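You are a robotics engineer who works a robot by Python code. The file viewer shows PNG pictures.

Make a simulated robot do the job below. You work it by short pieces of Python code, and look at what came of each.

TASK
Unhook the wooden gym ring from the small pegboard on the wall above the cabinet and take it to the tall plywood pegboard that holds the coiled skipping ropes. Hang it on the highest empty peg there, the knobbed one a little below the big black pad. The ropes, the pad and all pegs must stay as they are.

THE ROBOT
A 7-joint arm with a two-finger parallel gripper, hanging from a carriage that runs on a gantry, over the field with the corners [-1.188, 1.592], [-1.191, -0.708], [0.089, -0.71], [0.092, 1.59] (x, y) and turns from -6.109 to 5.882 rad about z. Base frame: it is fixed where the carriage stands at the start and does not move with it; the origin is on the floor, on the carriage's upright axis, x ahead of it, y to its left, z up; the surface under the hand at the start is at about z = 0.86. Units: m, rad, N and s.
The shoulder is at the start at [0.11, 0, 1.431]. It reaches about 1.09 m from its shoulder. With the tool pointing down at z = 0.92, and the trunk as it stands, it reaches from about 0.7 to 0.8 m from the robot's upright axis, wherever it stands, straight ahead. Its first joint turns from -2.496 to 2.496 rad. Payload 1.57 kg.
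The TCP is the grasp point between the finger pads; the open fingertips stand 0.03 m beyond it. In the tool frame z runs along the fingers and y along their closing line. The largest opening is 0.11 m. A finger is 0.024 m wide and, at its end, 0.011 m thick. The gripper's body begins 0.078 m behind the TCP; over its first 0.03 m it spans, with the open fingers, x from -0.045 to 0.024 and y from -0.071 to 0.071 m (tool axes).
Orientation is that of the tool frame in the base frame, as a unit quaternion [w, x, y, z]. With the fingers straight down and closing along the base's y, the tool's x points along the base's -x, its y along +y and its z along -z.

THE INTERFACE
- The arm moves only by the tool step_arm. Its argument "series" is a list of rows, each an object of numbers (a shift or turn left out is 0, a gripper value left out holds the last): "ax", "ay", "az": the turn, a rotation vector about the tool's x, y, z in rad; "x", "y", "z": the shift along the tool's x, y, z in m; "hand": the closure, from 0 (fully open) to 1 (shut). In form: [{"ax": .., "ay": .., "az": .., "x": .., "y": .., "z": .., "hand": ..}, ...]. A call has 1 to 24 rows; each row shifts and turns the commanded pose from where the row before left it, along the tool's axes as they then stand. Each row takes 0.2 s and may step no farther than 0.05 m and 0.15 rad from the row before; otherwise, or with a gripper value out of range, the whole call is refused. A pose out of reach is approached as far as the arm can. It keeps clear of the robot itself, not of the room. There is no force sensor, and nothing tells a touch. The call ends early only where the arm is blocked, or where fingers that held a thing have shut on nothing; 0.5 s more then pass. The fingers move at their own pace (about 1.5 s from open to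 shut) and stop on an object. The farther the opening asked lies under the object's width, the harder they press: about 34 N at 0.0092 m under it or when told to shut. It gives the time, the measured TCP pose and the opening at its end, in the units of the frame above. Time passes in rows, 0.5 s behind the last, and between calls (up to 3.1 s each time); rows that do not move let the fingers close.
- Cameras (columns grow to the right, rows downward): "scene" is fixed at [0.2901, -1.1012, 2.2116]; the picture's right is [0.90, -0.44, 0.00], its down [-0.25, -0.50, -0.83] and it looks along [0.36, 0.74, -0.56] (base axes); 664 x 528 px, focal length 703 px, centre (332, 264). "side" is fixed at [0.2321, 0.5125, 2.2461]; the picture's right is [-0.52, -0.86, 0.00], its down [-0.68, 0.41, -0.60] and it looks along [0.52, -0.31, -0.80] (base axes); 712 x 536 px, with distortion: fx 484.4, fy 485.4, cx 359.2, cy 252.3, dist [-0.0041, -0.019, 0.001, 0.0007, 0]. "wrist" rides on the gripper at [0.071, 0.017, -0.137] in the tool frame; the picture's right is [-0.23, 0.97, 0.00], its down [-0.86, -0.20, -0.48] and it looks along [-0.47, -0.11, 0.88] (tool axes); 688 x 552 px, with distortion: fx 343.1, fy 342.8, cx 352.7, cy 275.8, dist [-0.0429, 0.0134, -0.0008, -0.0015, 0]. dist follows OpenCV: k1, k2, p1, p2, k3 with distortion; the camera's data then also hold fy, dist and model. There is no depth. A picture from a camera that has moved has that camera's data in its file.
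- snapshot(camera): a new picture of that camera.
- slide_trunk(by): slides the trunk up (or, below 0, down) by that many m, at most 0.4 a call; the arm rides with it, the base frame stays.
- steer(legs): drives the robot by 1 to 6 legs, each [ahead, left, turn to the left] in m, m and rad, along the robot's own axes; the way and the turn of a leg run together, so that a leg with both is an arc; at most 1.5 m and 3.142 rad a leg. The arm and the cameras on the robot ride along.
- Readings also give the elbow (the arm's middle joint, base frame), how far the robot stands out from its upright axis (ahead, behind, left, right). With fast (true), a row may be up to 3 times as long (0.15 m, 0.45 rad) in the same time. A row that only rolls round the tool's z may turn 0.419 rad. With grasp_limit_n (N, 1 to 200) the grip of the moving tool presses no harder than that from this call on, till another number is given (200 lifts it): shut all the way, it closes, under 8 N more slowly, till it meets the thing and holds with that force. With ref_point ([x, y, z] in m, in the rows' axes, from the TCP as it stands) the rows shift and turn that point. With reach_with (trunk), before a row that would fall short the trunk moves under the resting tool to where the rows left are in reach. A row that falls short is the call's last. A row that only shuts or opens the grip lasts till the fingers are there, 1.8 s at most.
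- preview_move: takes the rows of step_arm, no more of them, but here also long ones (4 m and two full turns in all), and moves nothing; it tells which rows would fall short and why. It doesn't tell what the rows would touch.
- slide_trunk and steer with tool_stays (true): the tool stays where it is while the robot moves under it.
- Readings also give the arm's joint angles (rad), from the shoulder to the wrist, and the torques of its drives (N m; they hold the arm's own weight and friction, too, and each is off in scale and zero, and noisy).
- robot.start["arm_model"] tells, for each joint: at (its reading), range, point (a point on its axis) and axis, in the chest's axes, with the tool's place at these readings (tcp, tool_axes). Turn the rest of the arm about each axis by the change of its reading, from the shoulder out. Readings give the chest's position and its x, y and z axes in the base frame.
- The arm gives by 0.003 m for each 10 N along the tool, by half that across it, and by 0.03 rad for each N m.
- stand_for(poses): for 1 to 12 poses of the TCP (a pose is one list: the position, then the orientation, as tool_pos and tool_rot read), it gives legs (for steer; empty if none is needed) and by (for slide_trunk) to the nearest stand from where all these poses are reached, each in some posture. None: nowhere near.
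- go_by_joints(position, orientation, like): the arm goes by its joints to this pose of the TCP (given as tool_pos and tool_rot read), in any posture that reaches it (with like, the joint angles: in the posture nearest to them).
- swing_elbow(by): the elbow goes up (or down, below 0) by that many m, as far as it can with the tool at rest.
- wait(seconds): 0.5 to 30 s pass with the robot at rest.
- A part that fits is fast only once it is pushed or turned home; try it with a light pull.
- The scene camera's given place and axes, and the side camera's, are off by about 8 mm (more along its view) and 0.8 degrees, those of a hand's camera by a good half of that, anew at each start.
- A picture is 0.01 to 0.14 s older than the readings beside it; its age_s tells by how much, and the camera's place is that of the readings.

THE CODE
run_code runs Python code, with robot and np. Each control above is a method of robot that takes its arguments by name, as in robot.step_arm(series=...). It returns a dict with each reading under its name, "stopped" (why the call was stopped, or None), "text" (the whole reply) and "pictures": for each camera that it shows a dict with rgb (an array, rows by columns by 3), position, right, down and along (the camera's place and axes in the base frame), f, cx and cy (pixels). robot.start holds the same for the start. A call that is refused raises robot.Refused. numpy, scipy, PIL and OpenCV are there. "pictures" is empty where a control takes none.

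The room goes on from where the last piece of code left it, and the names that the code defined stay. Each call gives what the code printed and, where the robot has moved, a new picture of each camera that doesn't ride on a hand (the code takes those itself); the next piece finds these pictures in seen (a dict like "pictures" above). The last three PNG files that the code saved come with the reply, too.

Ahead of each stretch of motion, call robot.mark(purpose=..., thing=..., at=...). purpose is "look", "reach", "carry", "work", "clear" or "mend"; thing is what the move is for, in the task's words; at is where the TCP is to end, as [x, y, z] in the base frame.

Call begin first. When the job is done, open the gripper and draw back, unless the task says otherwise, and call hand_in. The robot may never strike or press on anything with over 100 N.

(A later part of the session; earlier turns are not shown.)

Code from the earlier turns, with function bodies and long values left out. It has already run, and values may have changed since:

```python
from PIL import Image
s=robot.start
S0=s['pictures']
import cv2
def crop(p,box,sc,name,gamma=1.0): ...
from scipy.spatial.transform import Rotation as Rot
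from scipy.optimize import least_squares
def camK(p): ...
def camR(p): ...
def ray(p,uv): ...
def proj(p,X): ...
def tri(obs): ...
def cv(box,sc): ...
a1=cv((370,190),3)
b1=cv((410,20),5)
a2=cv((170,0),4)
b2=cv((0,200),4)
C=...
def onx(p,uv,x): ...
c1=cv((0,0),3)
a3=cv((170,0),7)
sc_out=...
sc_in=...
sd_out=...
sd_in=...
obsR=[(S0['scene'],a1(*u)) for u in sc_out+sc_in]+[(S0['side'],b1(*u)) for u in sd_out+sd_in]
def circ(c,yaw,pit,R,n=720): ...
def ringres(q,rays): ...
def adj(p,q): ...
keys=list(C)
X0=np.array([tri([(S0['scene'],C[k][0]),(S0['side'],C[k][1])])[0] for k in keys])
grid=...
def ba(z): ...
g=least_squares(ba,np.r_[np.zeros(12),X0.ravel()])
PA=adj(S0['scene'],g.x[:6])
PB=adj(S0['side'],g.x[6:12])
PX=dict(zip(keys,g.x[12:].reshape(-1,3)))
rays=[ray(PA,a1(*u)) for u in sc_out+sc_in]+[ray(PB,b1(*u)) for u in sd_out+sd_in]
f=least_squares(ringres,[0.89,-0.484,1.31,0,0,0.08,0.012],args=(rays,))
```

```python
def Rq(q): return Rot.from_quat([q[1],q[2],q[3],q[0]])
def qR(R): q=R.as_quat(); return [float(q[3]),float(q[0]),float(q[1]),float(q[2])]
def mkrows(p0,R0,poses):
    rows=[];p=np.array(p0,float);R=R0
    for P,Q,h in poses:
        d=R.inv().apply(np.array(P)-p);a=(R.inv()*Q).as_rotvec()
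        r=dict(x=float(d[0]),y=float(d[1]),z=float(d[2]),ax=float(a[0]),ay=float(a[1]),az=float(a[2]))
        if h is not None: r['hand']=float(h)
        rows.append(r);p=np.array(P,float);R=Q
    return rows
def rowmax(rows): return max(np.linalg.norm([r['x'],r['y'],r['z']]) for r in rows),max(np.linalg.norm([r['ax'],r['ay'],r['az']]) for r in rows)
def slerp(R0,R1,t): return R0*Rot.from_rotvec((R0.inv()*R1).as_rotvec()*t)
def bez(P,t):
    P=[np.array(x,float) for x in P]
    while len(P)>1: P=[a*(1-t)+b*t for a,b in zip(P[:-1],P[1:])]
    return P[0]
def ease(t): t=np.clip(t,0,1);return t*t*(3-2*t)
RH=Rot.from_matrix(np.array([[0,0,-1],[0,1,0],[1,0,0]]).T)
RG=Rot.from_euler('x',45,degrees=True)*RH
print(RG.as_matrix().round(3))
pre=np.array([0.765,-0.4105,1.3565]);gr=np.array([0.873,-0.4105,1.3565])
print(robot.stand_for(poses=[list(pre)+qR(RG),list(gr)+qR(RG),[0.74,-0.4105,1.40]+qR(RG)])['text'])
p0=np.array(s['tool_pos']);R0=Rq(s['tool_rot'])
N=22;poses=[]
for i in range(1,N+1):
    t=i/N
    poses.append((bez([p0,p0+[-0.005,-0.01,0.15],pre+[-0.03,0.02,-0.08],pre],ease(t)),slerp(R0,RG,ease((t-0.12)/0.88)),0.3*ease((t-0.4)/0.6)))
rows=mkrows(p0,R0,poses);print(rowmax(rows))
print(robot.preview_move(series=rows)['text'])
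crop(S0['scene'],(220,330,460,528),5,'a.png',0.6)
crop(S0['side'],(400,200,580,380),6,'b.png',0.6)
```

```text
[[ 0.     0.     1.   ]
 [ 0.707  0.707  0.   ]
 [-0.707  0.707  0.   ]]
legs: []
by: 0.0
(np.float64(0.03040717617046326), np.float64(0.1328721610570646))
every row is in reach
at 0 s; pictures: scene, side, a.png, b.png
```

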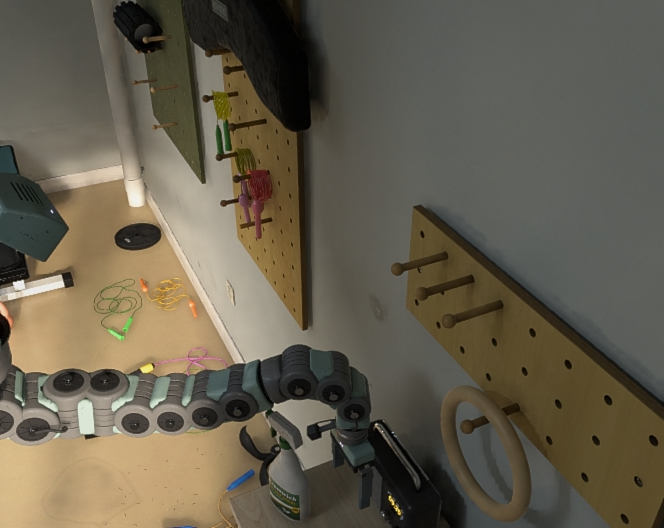

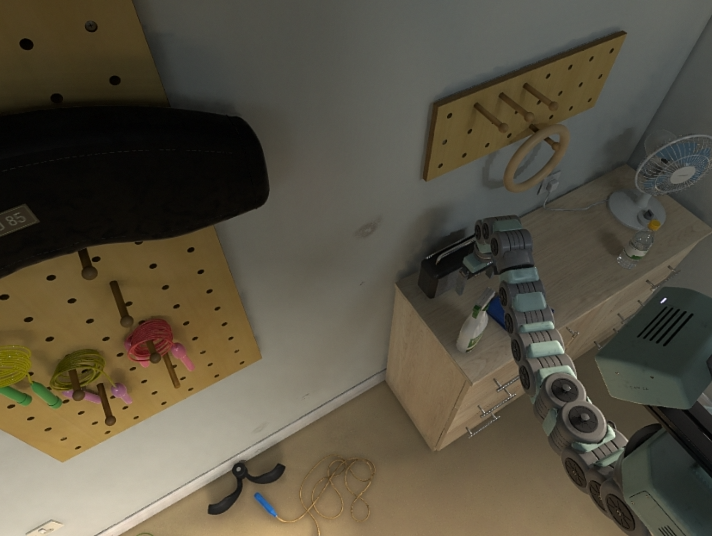

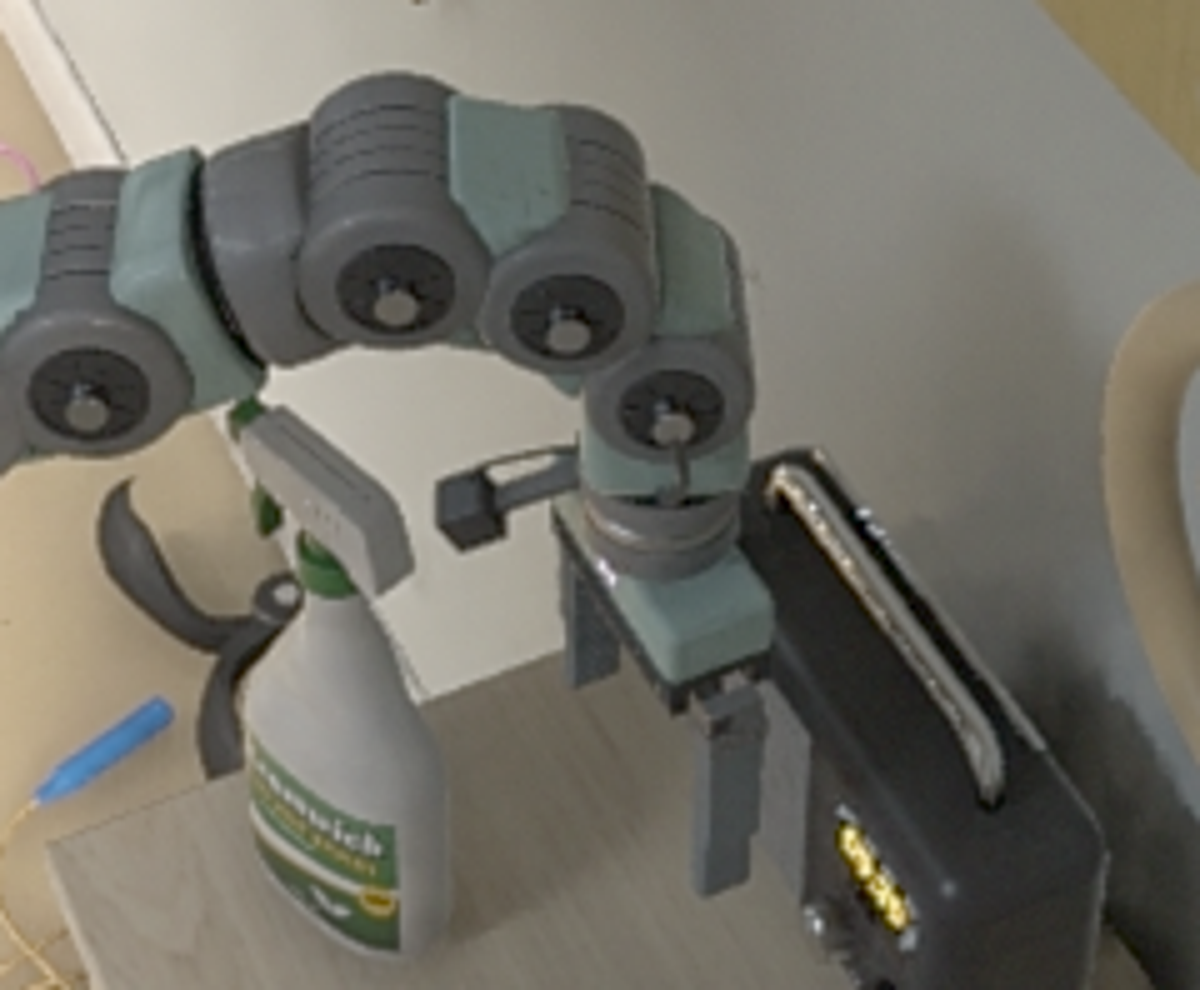

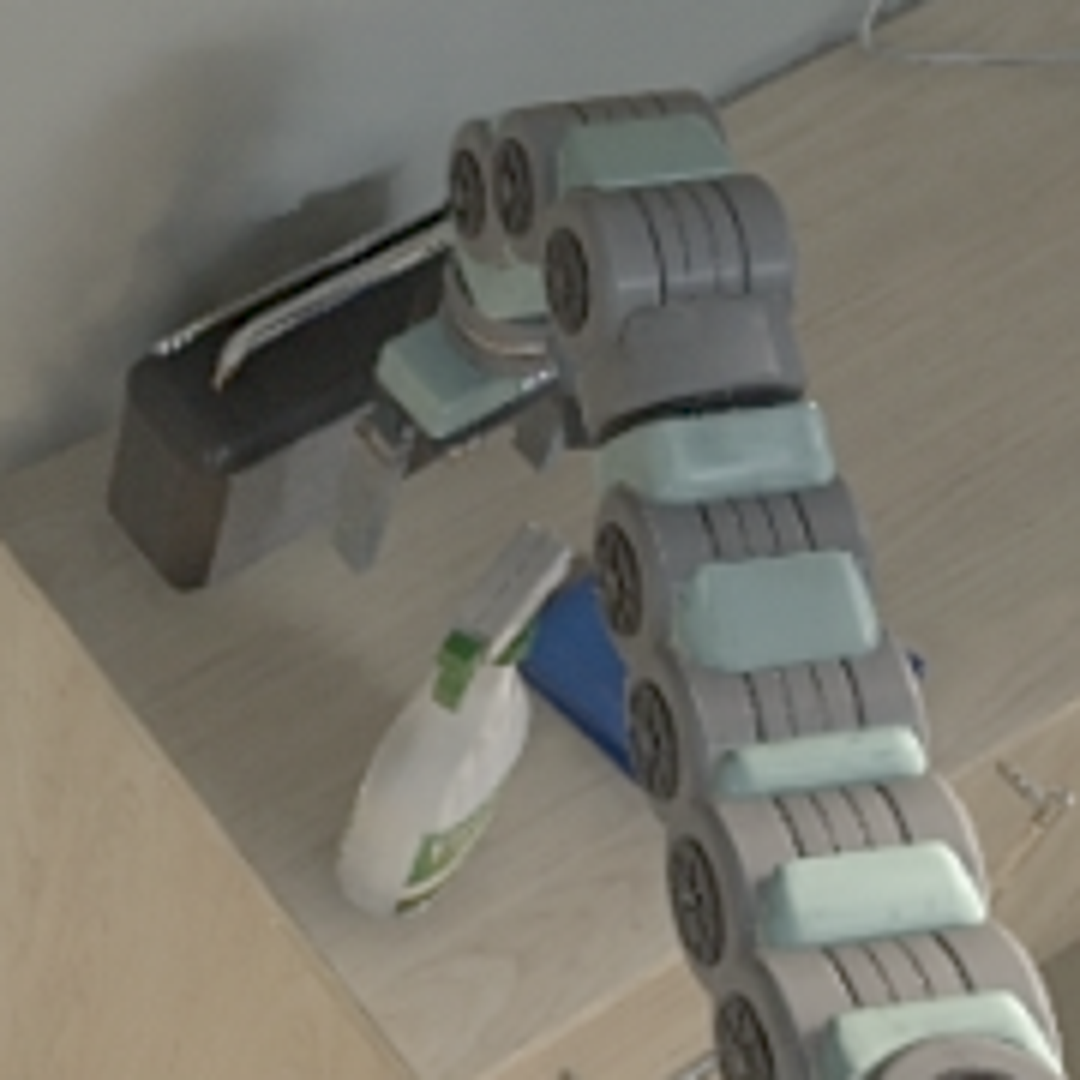

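```python
a4=cv((220,330),5);b4=cv((400,200),6)
known=[('scene',p0+R0.apply([0,-0.066,0.03]),a4(726,889)),('scene',p0+R0.apply([0,0.055,0.03]),a4(597,682)),('side',p0+R0.apply([0,0.066,0.03]),b4(345,557)),('side',p0+R0.apply([0,-0.055,0.03]),b4(526,455))]
for c,X,uv in known: print(c,np.round(uv,1),proj(S0[c],X).round(1),proj(PA if c=='scene' else PB,X).round(1))
print('spray',tri([(PA,a4(243,412)),(PB,b4(459,648))]),tri([(PA,a4(375,495)),(PB,b4(543,537))]))
print('radio',tri([(PA,a4(773,497)),(PB,b4(220,385))]))
am=s['arm_model']
def fk(q):
    R=Rot.identity();t=np.zeros(3);pts=[]
    for i in range(7):
        P=np.array(am['point'][i]);pts.append(R.apply(P)+t)
        Ri=Rot.from_rotvec(np.array(am['axis'][i])*(q[i]-am['at'][i]))
        t=t+R.apply(P-Ri.apply(P));R=R*Ri
    return R.apply(am['tcp'])+t,R*Rot.from_matrix(np.array(am['tool_axes']).T),np.array(pts)
lo,hi=np.array(am['range']).T
def ik(P,Q,q0,ch):
    def r(q):
        p,R,_=fk(q);return np.r_[(p+ch-P)*100,(R.inv()*Q).as_rotvec()*30,(q-q0)*np.array([1,3,2,4,1,3,1])*0.1]
    return least_squares(r,np.clip(q0,lo+1e-6,hi-1e-6),bounds=(lo,hi)).x
q=np.array(am['at']);ch=np.array(s['chest position'])
for P,Q,h in poses+[(gr,RG,0)]:
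    q=ik(P,Q,q,ch);pts=fk(q)[2]+ch
    print(P.round(3),q.round(2),'elb',pts[3].round(2),'cam',(P+Q.apply([0.085,0.017,-0.137])).round(2),'tip',(P+Q.apply([0,0,0.03])).round(2))
```

```text
scene [364.7 507.3] [[361.7 509.3]] [[363.6 509.3]]
scene [338.9 465.9] [[336.  467.6]] [[337.9 467.6]]
side [457.  292.3] [[458.  297.2]] [[455.7 295. ]]
side [487.2 275.3] [[488.3 280.4]] [[485.9 278.1]]
spray (array([ 0.62895784, -0.09715326,  1.13110017]), [0.0009, 0.0009]) (array([ 0.65661916, -0.16658608,  1.13305203]), [0.0019, 0.0019])
radio (array([ 0.85504214, -0.15129722,  1.0240557 ]), [0.0007, 0.0007])
[ 0.755 -0.227  1.002] [ 0.14  0.48  0.14  0.13  0.04 -0.66 -0.4 ] elb [ 0.55 -0.14  1.25] cam [ 0.67 -0.21  1.14] tip [ 0.75 -0.23  0.97]
[ 0.755 -0.228  1.01 ] [ 0.14  0.49  0.14  0.13  0.03 -0.66 -0.4 ] elb [ 0.55 -0.14  1.26] cam [ 0.67 -0.21  1.15] tip [ 0.75 -0.23  0.98]
[ 0.754 -0.229  1.022] [ 0.14  0.49  0.14  0.13  0.03 -0.67 -0.41] elb [ 0.55 -0.14  1.27] cam [ 0.67 -0.21  1.16] tip [ 0.75 -0.23  0.99]
[ 0.754 -0.233  1.038] [ 0.1   0.51  0.17  0.12  0.04 -0.66 -0.43] elb [ 0.55 -0.14  1.28] cam [ 0.67 -0.22  1.17] tip [ 0.75 -0.23  1.01]
[ 0.753 -0.238  1.057] [ 0.05  0.52  0.22  0.11  0.06 -0.66 -0.45] elb [ 0.54 -0.14  1.3 ] cam [ 0.66 -0.22  1.19] tip [ 0.75 -0.24  1.03]
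[ 0.752 -0.245  1.079] [ 0.01  0.54  0.28  0.1   0.09 -0.65 -0.48] elb [ 0.53 -0.15  1.32] cam [ 0.65 -0.23  1.21] tip [ 0.76 -0.24  1.05]
[ 0.75  -0.255  1.103] [-0.03  0.56  0.33  0.1   0.12 -0.64 -0.5 ] elb [ 0.52 -0.15  1.33] cam [ 0.64 -0.24  1.22] tip [ 0.76 -0.25  1.07]
[ 0.749 -0.267  1.128] [-0.05  0.57  0.37  0.09  0.17 -0.63 -0.52] elb [ 0.51 -0.16  1.35] cam [ 0.63 -0.25  1.24] tip [ 0.76 -0.26  1.1 ]
[ 0.748 -0.282  1.153] [-0.06  0.59  0.42  0.09  0.22 -0.62 -0.53] elb [ 0.49 -0.18  1.36] cam [ 0.62 -0.27  1.25] tip [ 0.76 -0.28  1.13]
[ 0.747 -0.298  1.179] [-0.05  0.6   0.45  0.09  0.29 -0.61 -0.54] elb [ 0.47 -0.19  1.37] cam [ 0.61 -0.28  1.26] tip [ 0.76 -0.29  1.15]
[ 0.747 -0.315  1.204] [-0.04  0.62  0.48  0.09  0.37 -0.6  -0.54] elb [ 0.45 -0.2   1.37] cam [ 0.6  -0.3   1.28] tip [ 0.76 -0.31  1.18]
[ 0.747 -0.332  1.228] [-0.02  0.62  0.51  0.08  0.47 -0.59 -0.54] elb [ 0.44 -0.22  1.38] cam [ 0.6  -0.31  1.28] tip [ 0.77 -0.33  1.21]
[ 0.747 -0.349  1.251] [ 0.    0.63  0.53  0.07  0.57 -0.57 -0.54] elb [ 0.42 -0.23  1.38] cam [ 0.59 -0.32  1.29] tip [ 0.77 -0.34  1.23]
[ 0.749 -0.364  1.272] [ 0.02  0.63  0.55  0.07  0.68 -0.55 -0.54] elb [ 0.41 -0.24  1.38] cam [ 0.59 -0.33  1.3 ] tip [ 0.77 -0.36  1.26]
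[ 0.75  -0.377  1.291] [ 0.04  0.63  0.57  0.06  0.79 -0.53 -0.55] elb [ 0.4  -0.25  1.37] cam [ 0.59 -0.34  1.3 ] tip [ 0.78 -0.37  1.28]
[ 0.753 -0.388  1.308] [ 0.04  0.62  0.58  0.05  0.9  -0.51 -0.56] elb [ 0.39 -0.25  1.37] cam [ 0.6  -0.34  1.3 ] tip [ 0.78 -0.38  1.3 ]
[ 0.755 -0.396  1.323] [ 0.04  0.62  0.6   0.04  1.01 -0.49 -0.58] elb [ 0.38 -0.26  1.36] cam [ 0.6  -0.34  1.3 ] tip [ 0.78 -0.39  1.32]
[ 0.758 -0.402  1.335] [ 0.03  0.61  0.61  0.03  1.12 -0.47 -0.61] elb [ 0.38 -0.26  1.35] cam [ 0.61 -0.34  1.31] tip [ 0.79 -0.4   1.33]
[ 0.761 -0.406  1.344] [ 0.02  0.6   0.63  0.02  1.21 -0.45 -0.63] elb [ 0.38 -0.26  1.35] cam [ 0.62 -0.34  1.31] tip [ 0.79 -0.41  1.34]
[ 0.763 -0.409  1.351] [ 0.02  0.6   0.63  0.01  1.27 -0.44 -0.69] elb [ 0.38 -0.26  1.35] cam [ 0.62 -0.34  1.31] tip [ 0.79 -0.41  1.35]
[ 0.764 -0.41   1.355] [ 0.02  0.61  0.63 -0.01  1.31 -0.43 -0.73] elb [ 0.38 -0.26  1.35] cam [ 0.63 -0.34  1.31] tip [ 0.79 -0.41  1.35]
[ 0.765 -0.41   1.356] [ 0.02  0.61  0.63 -0.01  1.32 -0.43 -0.75] elb [ 0.38 -0.26  1.35] cam [ 0.63 -0.34  1.31] tip [ 0.8  -0.41  1.36]
[ 0.873 -0.41   1.356] [ 0.62  0.54  0.13  0.08  1.27 -0.31 -0.32] elb [ 0.44 -0.32  1.31] cam [ 0.74 -0.34  1.31] tip [ 0.9  -0.41  1.36]
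at 0 s; pictures: none, as the robot has not moved
```

```python
def ba2(z):
    pa=adj(S0['scene'],z[:6]);pb=adj(S0['side'],z[6:12])
    return np.concatenate([ba(z)]+[(proj(pa if c=='scene' else pb,X)[0]-uv)/1.0 for c,X,uv in known])
g=least_squares(ba2,g.x);print(g.x[:12].round(4),g.fun[-8:].round(2))
PA=adj(S0['scene'],g.x[:6]);PB=adj(S0['side'],g.x[6:12]);PX=dict(zip(keys,g.x[12:].reshape(-1,3)))
rays=[ray(PA,a1(*u)) for u in sc_out+sc_in]+[ray(PB,b1(*u)) for u in sd_out+sd_in]
f=least_squares(ringres,[0.89,-0.484,1.31,0,0,0.08,0.012],args=(rays,));print(f.x.round(4),PX['kr'],PX['K2'])
rc=f.x[:3];gr=rc+f.x[5]*np.array([0,0.7071,0.7071]);pre=gr-[0.105,0,0]
poses=[]
for i in range(1,N+1):
    t=i/N
    poses.append((bez([p0,p0+[-0.005,-0.01,0.15],pre+[-0.02,0.02,-0.08],pre],ease(t)),slerp(R0,RG,ease((t-0.12)/0.88)),0.3*ease((t-0.4)/0.6)))
rows=mkrows(p0,R0,poses);pv=robot.preview_move(series=rows)['text'];print(pre,pv)
if 'every row' in pv:
    robot.mark(purpose='reach',thing='wooden gym ring',at=[float(v) for v in gr])
    r=robot.step_arm(series=rows);print(r['text'])
    W1=robot.snapshot(camera='wrist')['pictures']['wrist'];r1=r
    crop(W1,(0,0,688,552),2,'w.png',0.8)
```

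```text
[-0.0001 -0.0008 -0.0016  0.      0.0033  0.0032 -0.0026  0.0052 -0.0031
  0.0001  0.0062 -0.0025] [ 0.05  0.08  0.15 -0.15 -0.06  0.28 -0.05  0.55]
[ 8.704e-01 -4.824e-01  1.276e+00  1.200e-03  1.540e-02  1.033e-01
  1.380e-02] [ 0.82978414 -0.48132893  1.35797433] [0.83442191 0.65964447 1.43902692]
[ 0.76539359 -0.40935108  1.34897704] every row is in reach
clock: 4.9
tool_pos: [0.7634, -0.409, 1.3486]
tool_rot: [0.651, 0.27, 0.655, 0.271]
gripper_width: 0.0781
joint angles: [0.288, 0.36, 0.511, 0.284, 1.585, -0.353, 0.14]
joint torques: [-2.99, 13.85, 3.4, 5.27, 1.03, 0.84, -0.21]
elbow: [0.36, -0.305, 1.2119]
joints allow a turn about the tool's z of: [2.967, -3.142]
trunk travel left (down, up): [-0.284, 0.311]
robot x, y, heading: [0.0027, -0.0001, 0.003]
stands out: [0.794, 0.14, 0.104, 0.475]
chest position: [-0.0003, 0.0, 1.347]
chest axes: [[1.0, 0.0, -0.0001], [0.0, 1.0, 0.0], [0.0001, 0.0, 1.0]]
at 5 s; pictures: scene, side, w.png
```

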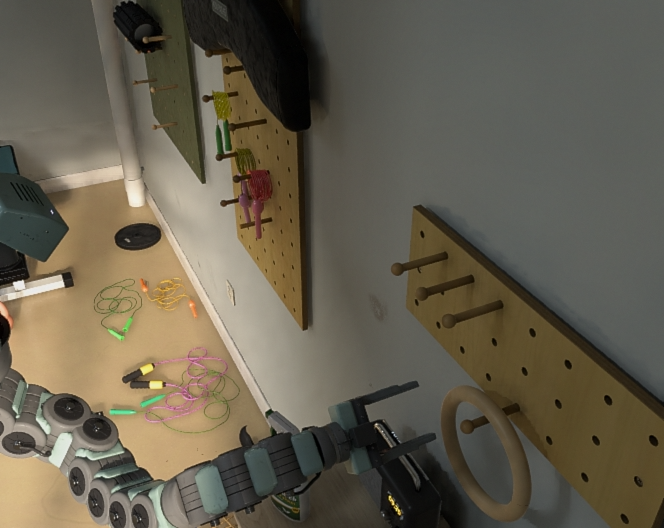

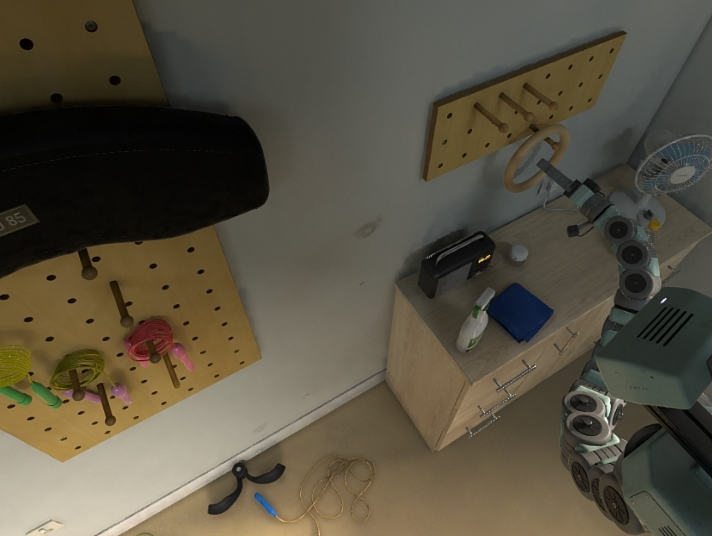

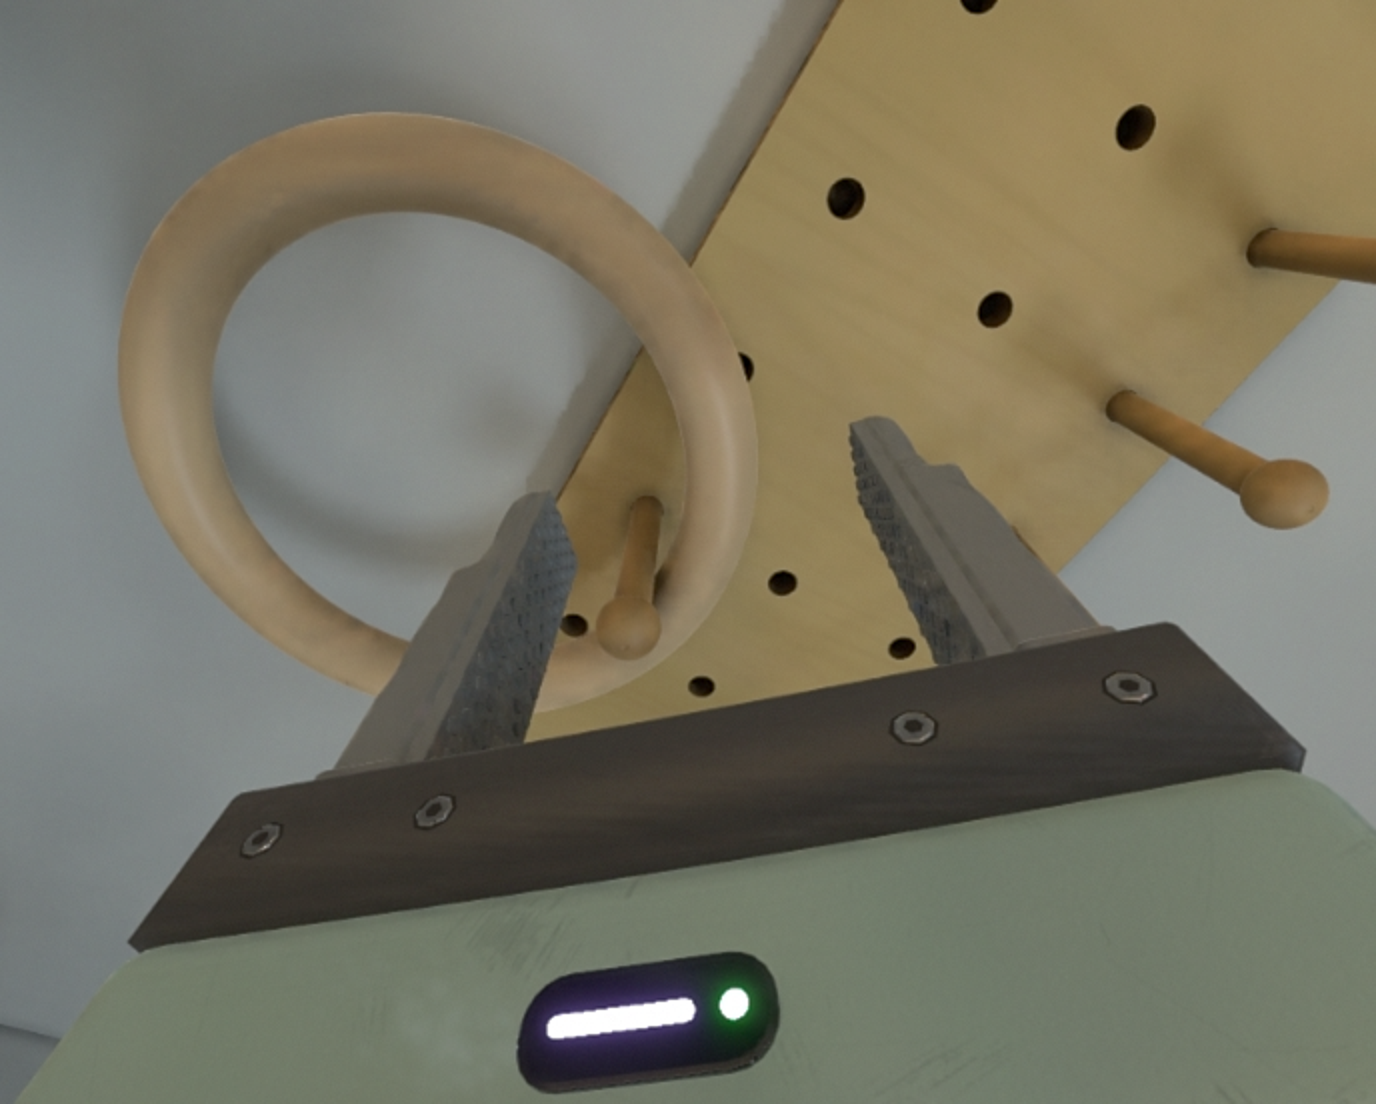

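```python
S1=seen
w2=cv((0,0),2)
for k in ['b2','b3','b4','b6','m5','m6','t5','kr','k3','k2']: print(k,(proj(W1,PX[k])[0]+0.5)*2)
p1=np.array(r1['tool_pos']);R1=Rq(r1['tool_rot'])
for t in [(0.012,0.039,0.03),(0.012,-0.039,0.03),(-0.012,-0.039,0.03),(0.024,0.06,-0.078),(0.024,-0.06,-0.078)]: print(t,(proj(W1,p1+R1.apply(t))[0]+0.5)*2)
def overlay(p,pts,box,sc,name,gamma=0.7,col=(255,0,0),rad=1):
    a=((p['rgb']/255.)**gamma*255).astype(np.uint8)
    im=np.array(Image.fromarray(a).crop(box).resize(((box[2]-box[0])*sc,(box[3]-box[1])*sc),Image.BICUBIC))
    for u,v in pts: cv2.circle(im,(int(round((u+0.5-box[0])*sc)),int(round((v+0.5-box[1])*sc))),rad,col,-1)
    Image.fromarray(im).save(name)
tips=np.array([p1+R1.apply([a,b,0.03]) for a in(-0.012,0.012) for b in (-0.05,-0.039,0.039,0.05)])
overlay(S1['scene'],proj(PA,tips),(330,360,470,480),8,'a.png',rad=3)
overlay(S1['side'],proj(PB,tips),(500,120,630,250),8,'b.png',rad=3)
overlay(W1,np.r_[proj(W1,tips),proj(W1,circ(f.x[:3],f.x[3],f.x[4],f.x[5],90))],(0,0,688,552),2,'w.png',rad=2)
```

```text
b2 [979.07557686 -14.0750277 ]
b3 [843.66882512 196.79704488]
b4 [735.34021585 366.55498291]
b6 [571.9305801  624.84383374]
m5 [781.28309068 583.6332314 ]
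m6 [699.25626175 686.95147009]
t5 [900.49360385 649.22556146]
kr [623.44876645 622.49587486]
k3 [1101.71568005  659.07555872]
k2 [1278.7182137   493.34808555]
(0.012, 0.039, 0.03) [848.08752373 415.45713302]
(0.012, -0.039, 0.03) [552.94154267 480.85005233]
(-0.012, -0.039, 0.03) [581.37184759 558.50663903]
(0.024, 0.06, -0.078) [1223.49975942  577.96424593]
(0.024, -0.06, -0.078) [184.81966947 769.6717137 ]
at 5 s; pictures: a.png, b.png, w.png
```

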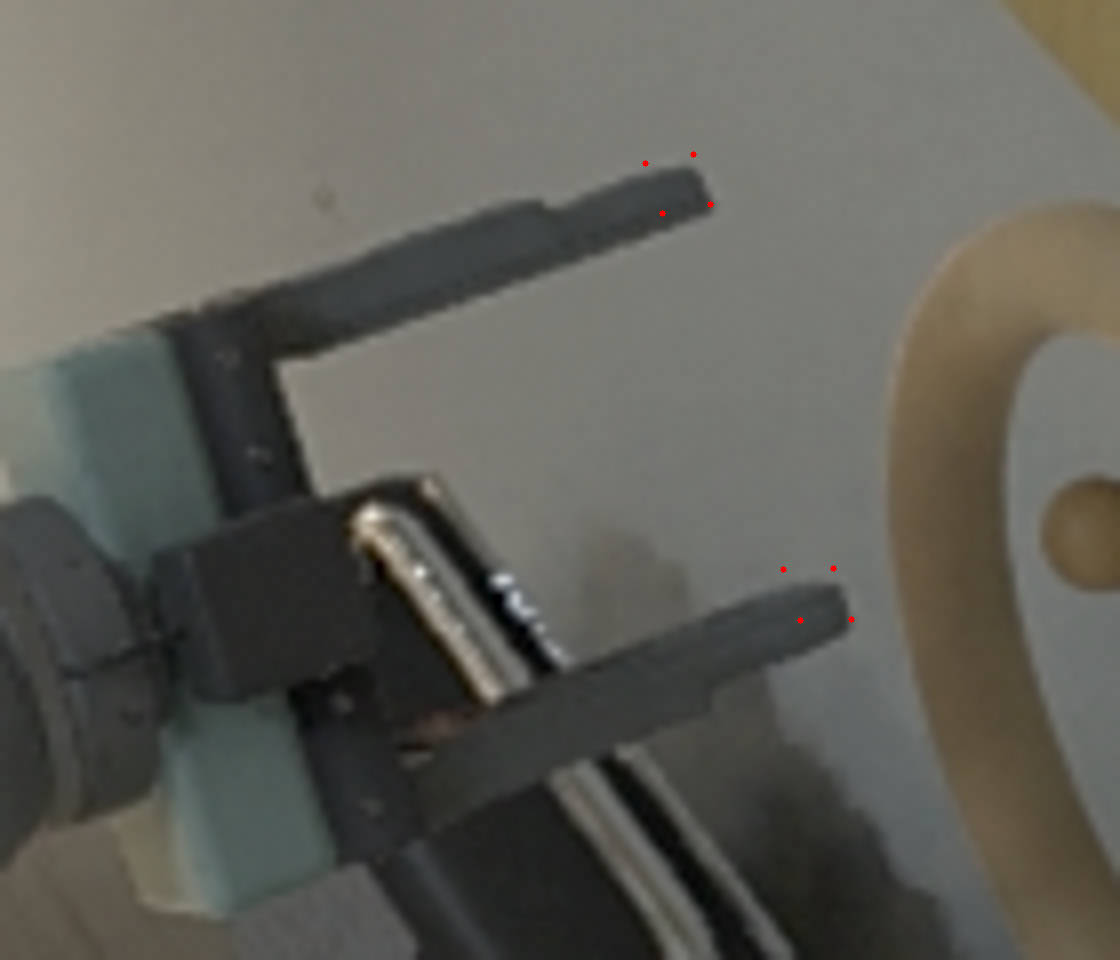

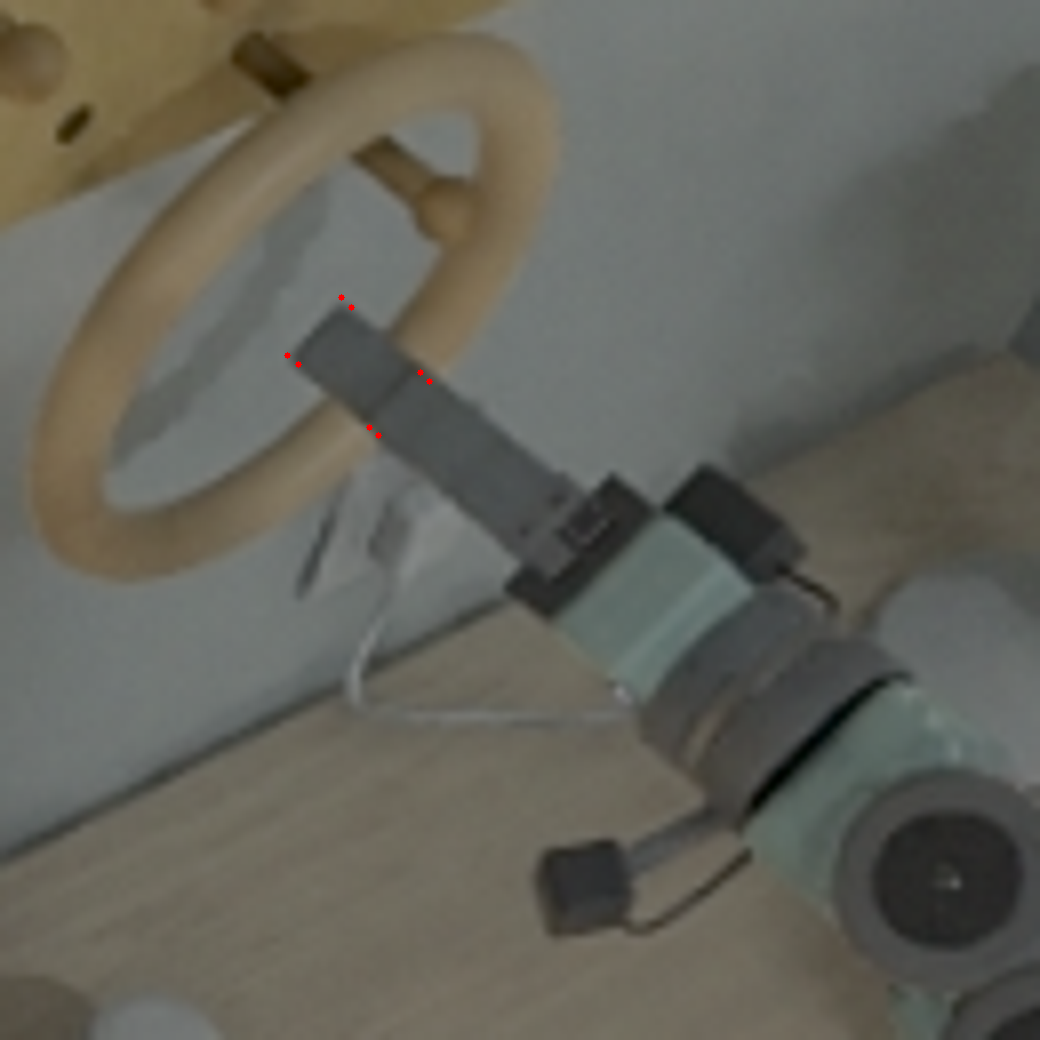

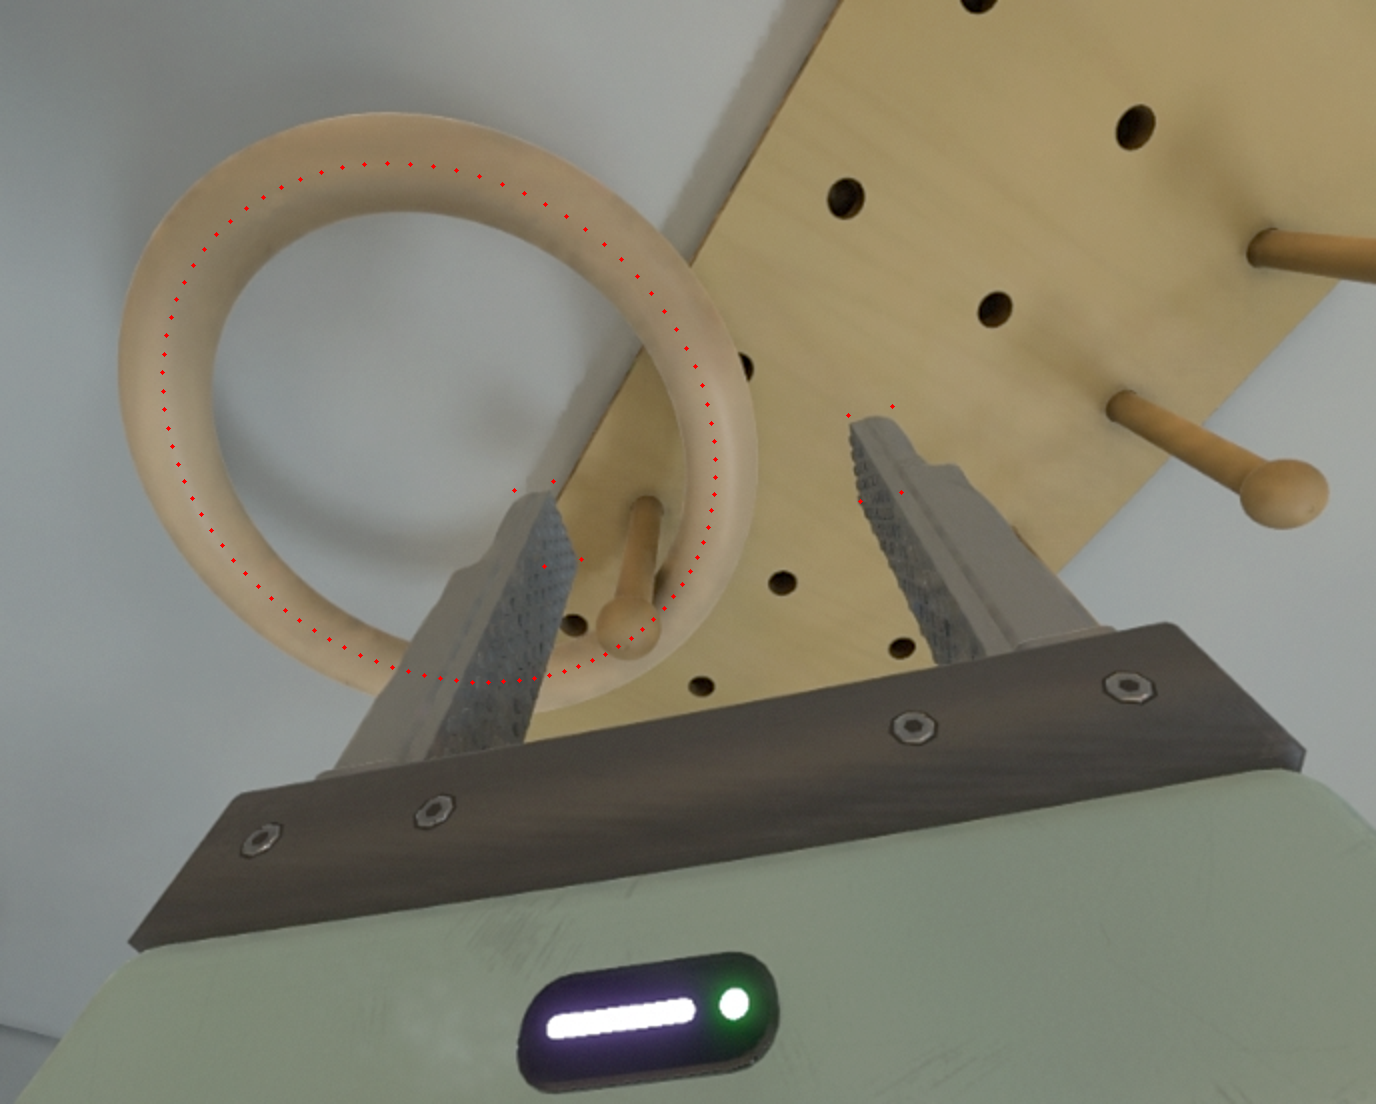

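```python
from scipy.ndimage import map_coordinates,gaussian_filter
def sil(p,q,n=120):
    o=np.array(p['position']);P=circ(q[:3],q[3],q[4],q[5],n);T=np.roll(P,-1,0)-np.roll(P,1,0);T/=np.linalg.norm(T,axis=1)[:,None]
    D=P-o;Dp=D-T*(D*T).sum(1)[:,None];L=np.linalg.norm(Dp,axis=1)[:,None];e=Dp/L;Nn=np.cross(T,e);sn=q[6]/L
    out=[]
    for sg in (1,-1):
        X=P+q[6]*(sg*Nn*np.sqrt(1-np.clip(sn,0,1)**2)-e*sn);u=proj(p,X);t=proj(p,X+T*1e-3)-u;t/=np.linalg.norm(t,axis=1)[:,None]
        nn=np.c_[t[:,1],-t[:,0]];nn*=np.sign(((u-proj(p,P))*nn).sum(1))[:,None]
        out+=list(zip(u,nn))
    return out
def edges(p,S,w=4,th=6):
    im=p['rgb'].astype(float);ts=np.arange(-w,w+0.01,0.1);out=[]
    for u,n in S:
        t=np.array([-n[1],n[0]]);pr=0
        for k in (-1,0,1):
            pts=u+np.outer(ts,n)+k*t
            pr=pr+np.array([map_coordinates(im[:,:,c],[pts[:,1],pts[:,0]],order=1) for c in range(3)]).T/3
        gd=np.linalg.norm(gaussian_filter(pr,(7,0),order=(1,0),mode='nearest'),axis=1)*10;i=gd.argmax()
        if gd[i]>th and 3<i<len(ts)-4: out.append(u+ts[i]*n)
    return out
# board frame: pitch 0.08
O=np.array([0.9295,-0.4822,1.358])
def G(c,rw,x=0): return O+np.array([x,-(c-5)*0.08,rw*0.08])
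wf=[(G(3,0),(846,198)),(G(2,1),(1135,127)),(G(3,1),(995,309)),(G(5,1),(782,582)),(G(6,1),(701,686)),(G(6,0),(574,625)),(G(5,2),(902,648)),(G(3,2,-0.1),(1284,493)),(G(5,0,-0.1),(629,626))]
def pnp(p,Xs,us):
    h=least_squares(lambda z:np.r_[(proj(adj(p,z),np.array(Xs))-np.array(us)).ravel()/0.3,z[:3]/0.008,z[3:]/0.015],np.zeros(6));print(h.x.round(4),(h.fun[:-6]*0.3).std());return adj(p,h.x)
Wb=pnp(W1,[a for a,b in wf],[w2(*b) for a,b in wf])
ks=list(grid)
Xs=[G(grid[k][0]+1,2-grid[k][1]) for k in ks]+[G(2,2,-.1),G(3,2,-.1),G(4,2,-.1),G(5,0,-.1)]
Ab=pnp(PA,Xs,[C[k][0] for k in ks+['k1','k2','k3','kr']]);Bb=pnp(PB,Xs,[C[k][1] for k in ks+['k1','k2','k3','kr']])
q=f.x.copy()
for it in range(3):
    E=[(p,edges(p,sil(p,q),w=4 if it==0 else 2.5,th=10)) for p in (Wb,Ab,Bb)]
    rays=[ray(p,u) for p,e in E for u in e]
    h=least_squares(ringres,q,args=(rays,),loss='cauchy',f_scale=0.0004);q=h.x
print(q.round(4),np.median(abs(h.fun)),[len(e) for p,e in E]);qring=q
def dist_pt(p,uv,X): o,v=ray(p,uv);D=X-o;return np.linalg.norm(D-v*(D@v))
def dist_ax(p,uv,X): o,v=ray(p,uv);n=np.cross(v,[1,0,0]);n/=np.linalg.norm(n);return (X-o)@n
print('knob',[round(dist_pt(Wb,w2(*u),G(3,2,-.1)),4) for u in [(1240,495),(1329,492),(1286,459),(1282,529)]],[round(dist_pt(Wb,w2(*u),G(5,0,-.1)),4) for u in [(597,627),(661,626),(629,660)]])
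print('shaft',[round(dist_ax(Wb,w2(*u),G(3,2)),4) for u in [(1200,424),(1183,459)]],[round(dist_ax(Wb,w2(*u),G(2,2)),4) for u in [(1340,235),(1338,279)]])
overlay(Wb,E[0][1],(40,30,420,380),3,'w.png',rad=2)
crop(W1,(540,100,688,280),6,'a.png',0.8)
```

```text
[ 0.0003 -0.001  -0.0045  0.0005 -0.0115  0.0019] 0.19706742887433665
[ 0.0004 -0.0005  0.0005 -0.0018 -0.001   0.003 ] 0.14878725607864743
[-0.0022 -0.0025 -0.0028 -0.0014  0.0003  0.003 ] 0.10956048756964405
[ 8.7080e-01 -4.8240e-01  1.2758e+00  2.0000e-04 -1.0000e-04  1.0370e-01
  1.3800e-02] 0.00027259549568623385 [160, 164, 143]
knob [np.float64(0.0117), np.float64(0.0116), np.float64(0.0112), np.float64(0.0121)] [np.float64(0.0112), np.float64(0.0116), np.float64(0.012)]
shaft [np.float64(-0.0076), np.float64(0.0065)] [np.float64(-0.0069), np.float64(0.0075)]
at 5 s; pictures: w.png, a.png
```

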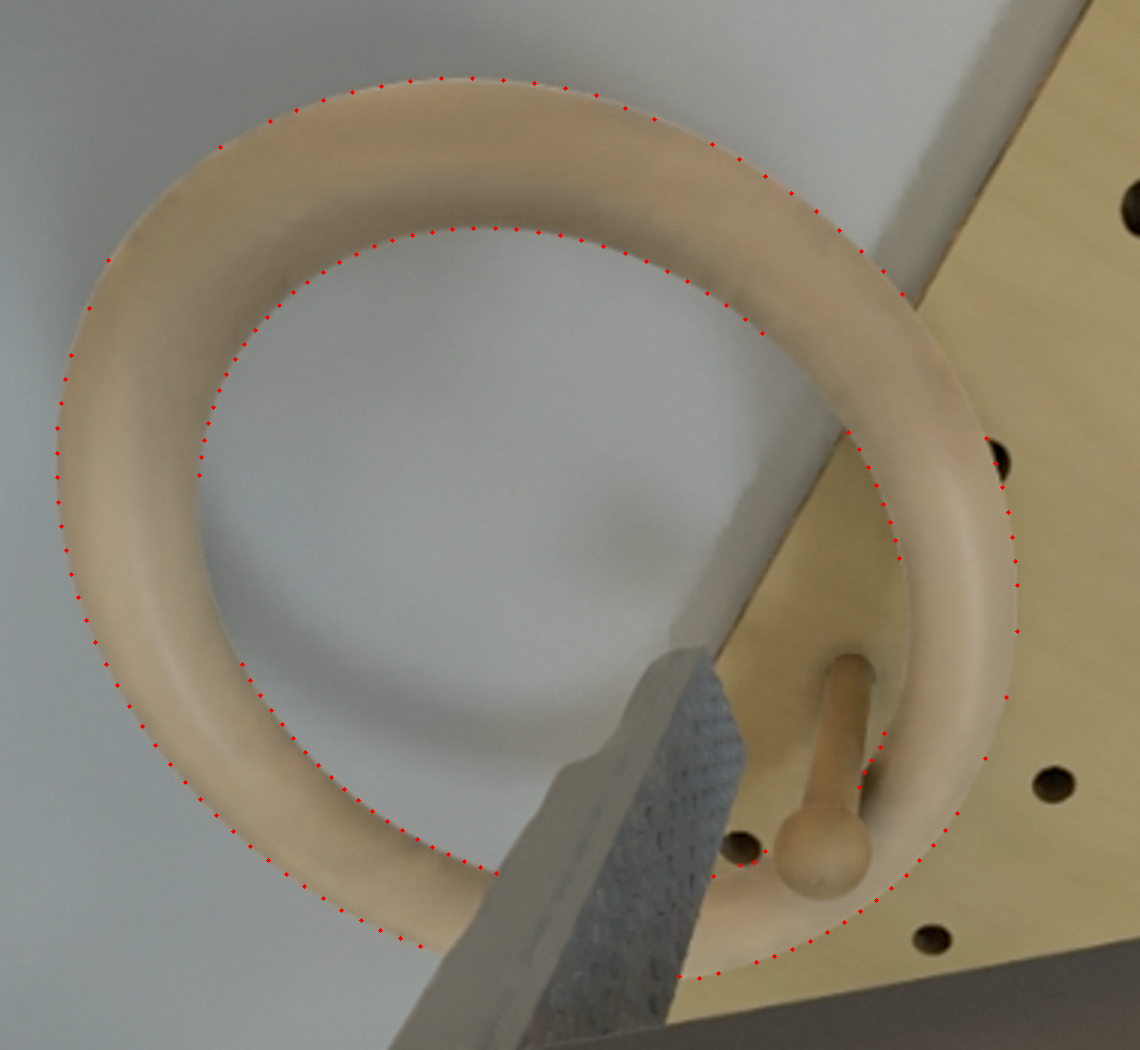

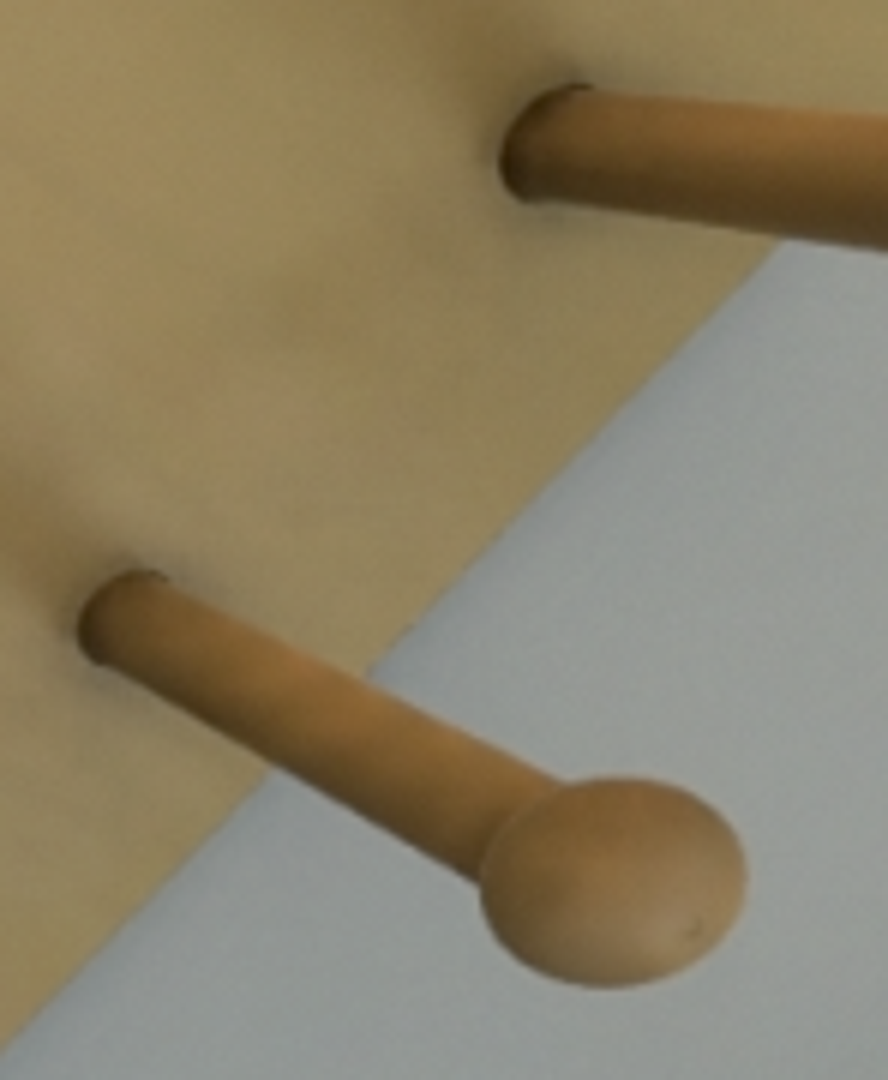

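```python
gr=np.array([0.8715,-0.4089,1.3503])
cmdP,cmdR=pre.copy(),RG
n=7;poses=[(cmdP+(gr-cmdP)*ease(i/n),RG,0.3+0.2*i/n) for i in range(1,n+1)]
rows=mkrows(cmdP,cmdR,poses)+[dict(hand=1.0)]
pv=robot.preview_move(series=rows)['text'];print(pv)
if 'every row' in pv:
    robot.mark(purpose='reach',thing='wooden gym ring',at=[float(v) for v in gr])
    r=robot.step_arm(series=rows);print(r['text']);r2=r
    W2=robot.snapshot(camera='wrist')['pictures']['wrist']
    crop(W2,(0,0,688,552),2,'w.png',0.8)
```

```text
every row is in reach
clock: 7.7
tool_pos: [0.8715, -0.4069, 1.3507]
tool_rot: [0.651, 0.271, 0.654, 0.274]
gripper_width: 0.0272
joint angles: [0.257, 0.463, 0.346, 0.168, 1.311, -0.328, -0.138]
joint torques: [-3.62, 19.31, 0.44, 8.53, 1.73, 0.78, -0.31]
elbow: [0.4586, -0.2766, 1.2518]
joints allow a turn about the tool's z of: [3.665, -2.967]
trunk travel left (down, up): [-0.284, 0.311]
robot x, y, heading: [0.0027, -0.0001, 0.003]
stands out: [0.902, 0.14, 0.104, 0.473]
chest position: [-0.0003, 0.0, 1.347]
chest axes: [[1.0, -0.0001, -0.0001], [0.0001, 1.0, 0.0], [0.0001, 0.0, 1.0]]
at 8 s; pictures: scene, side, w.png
```

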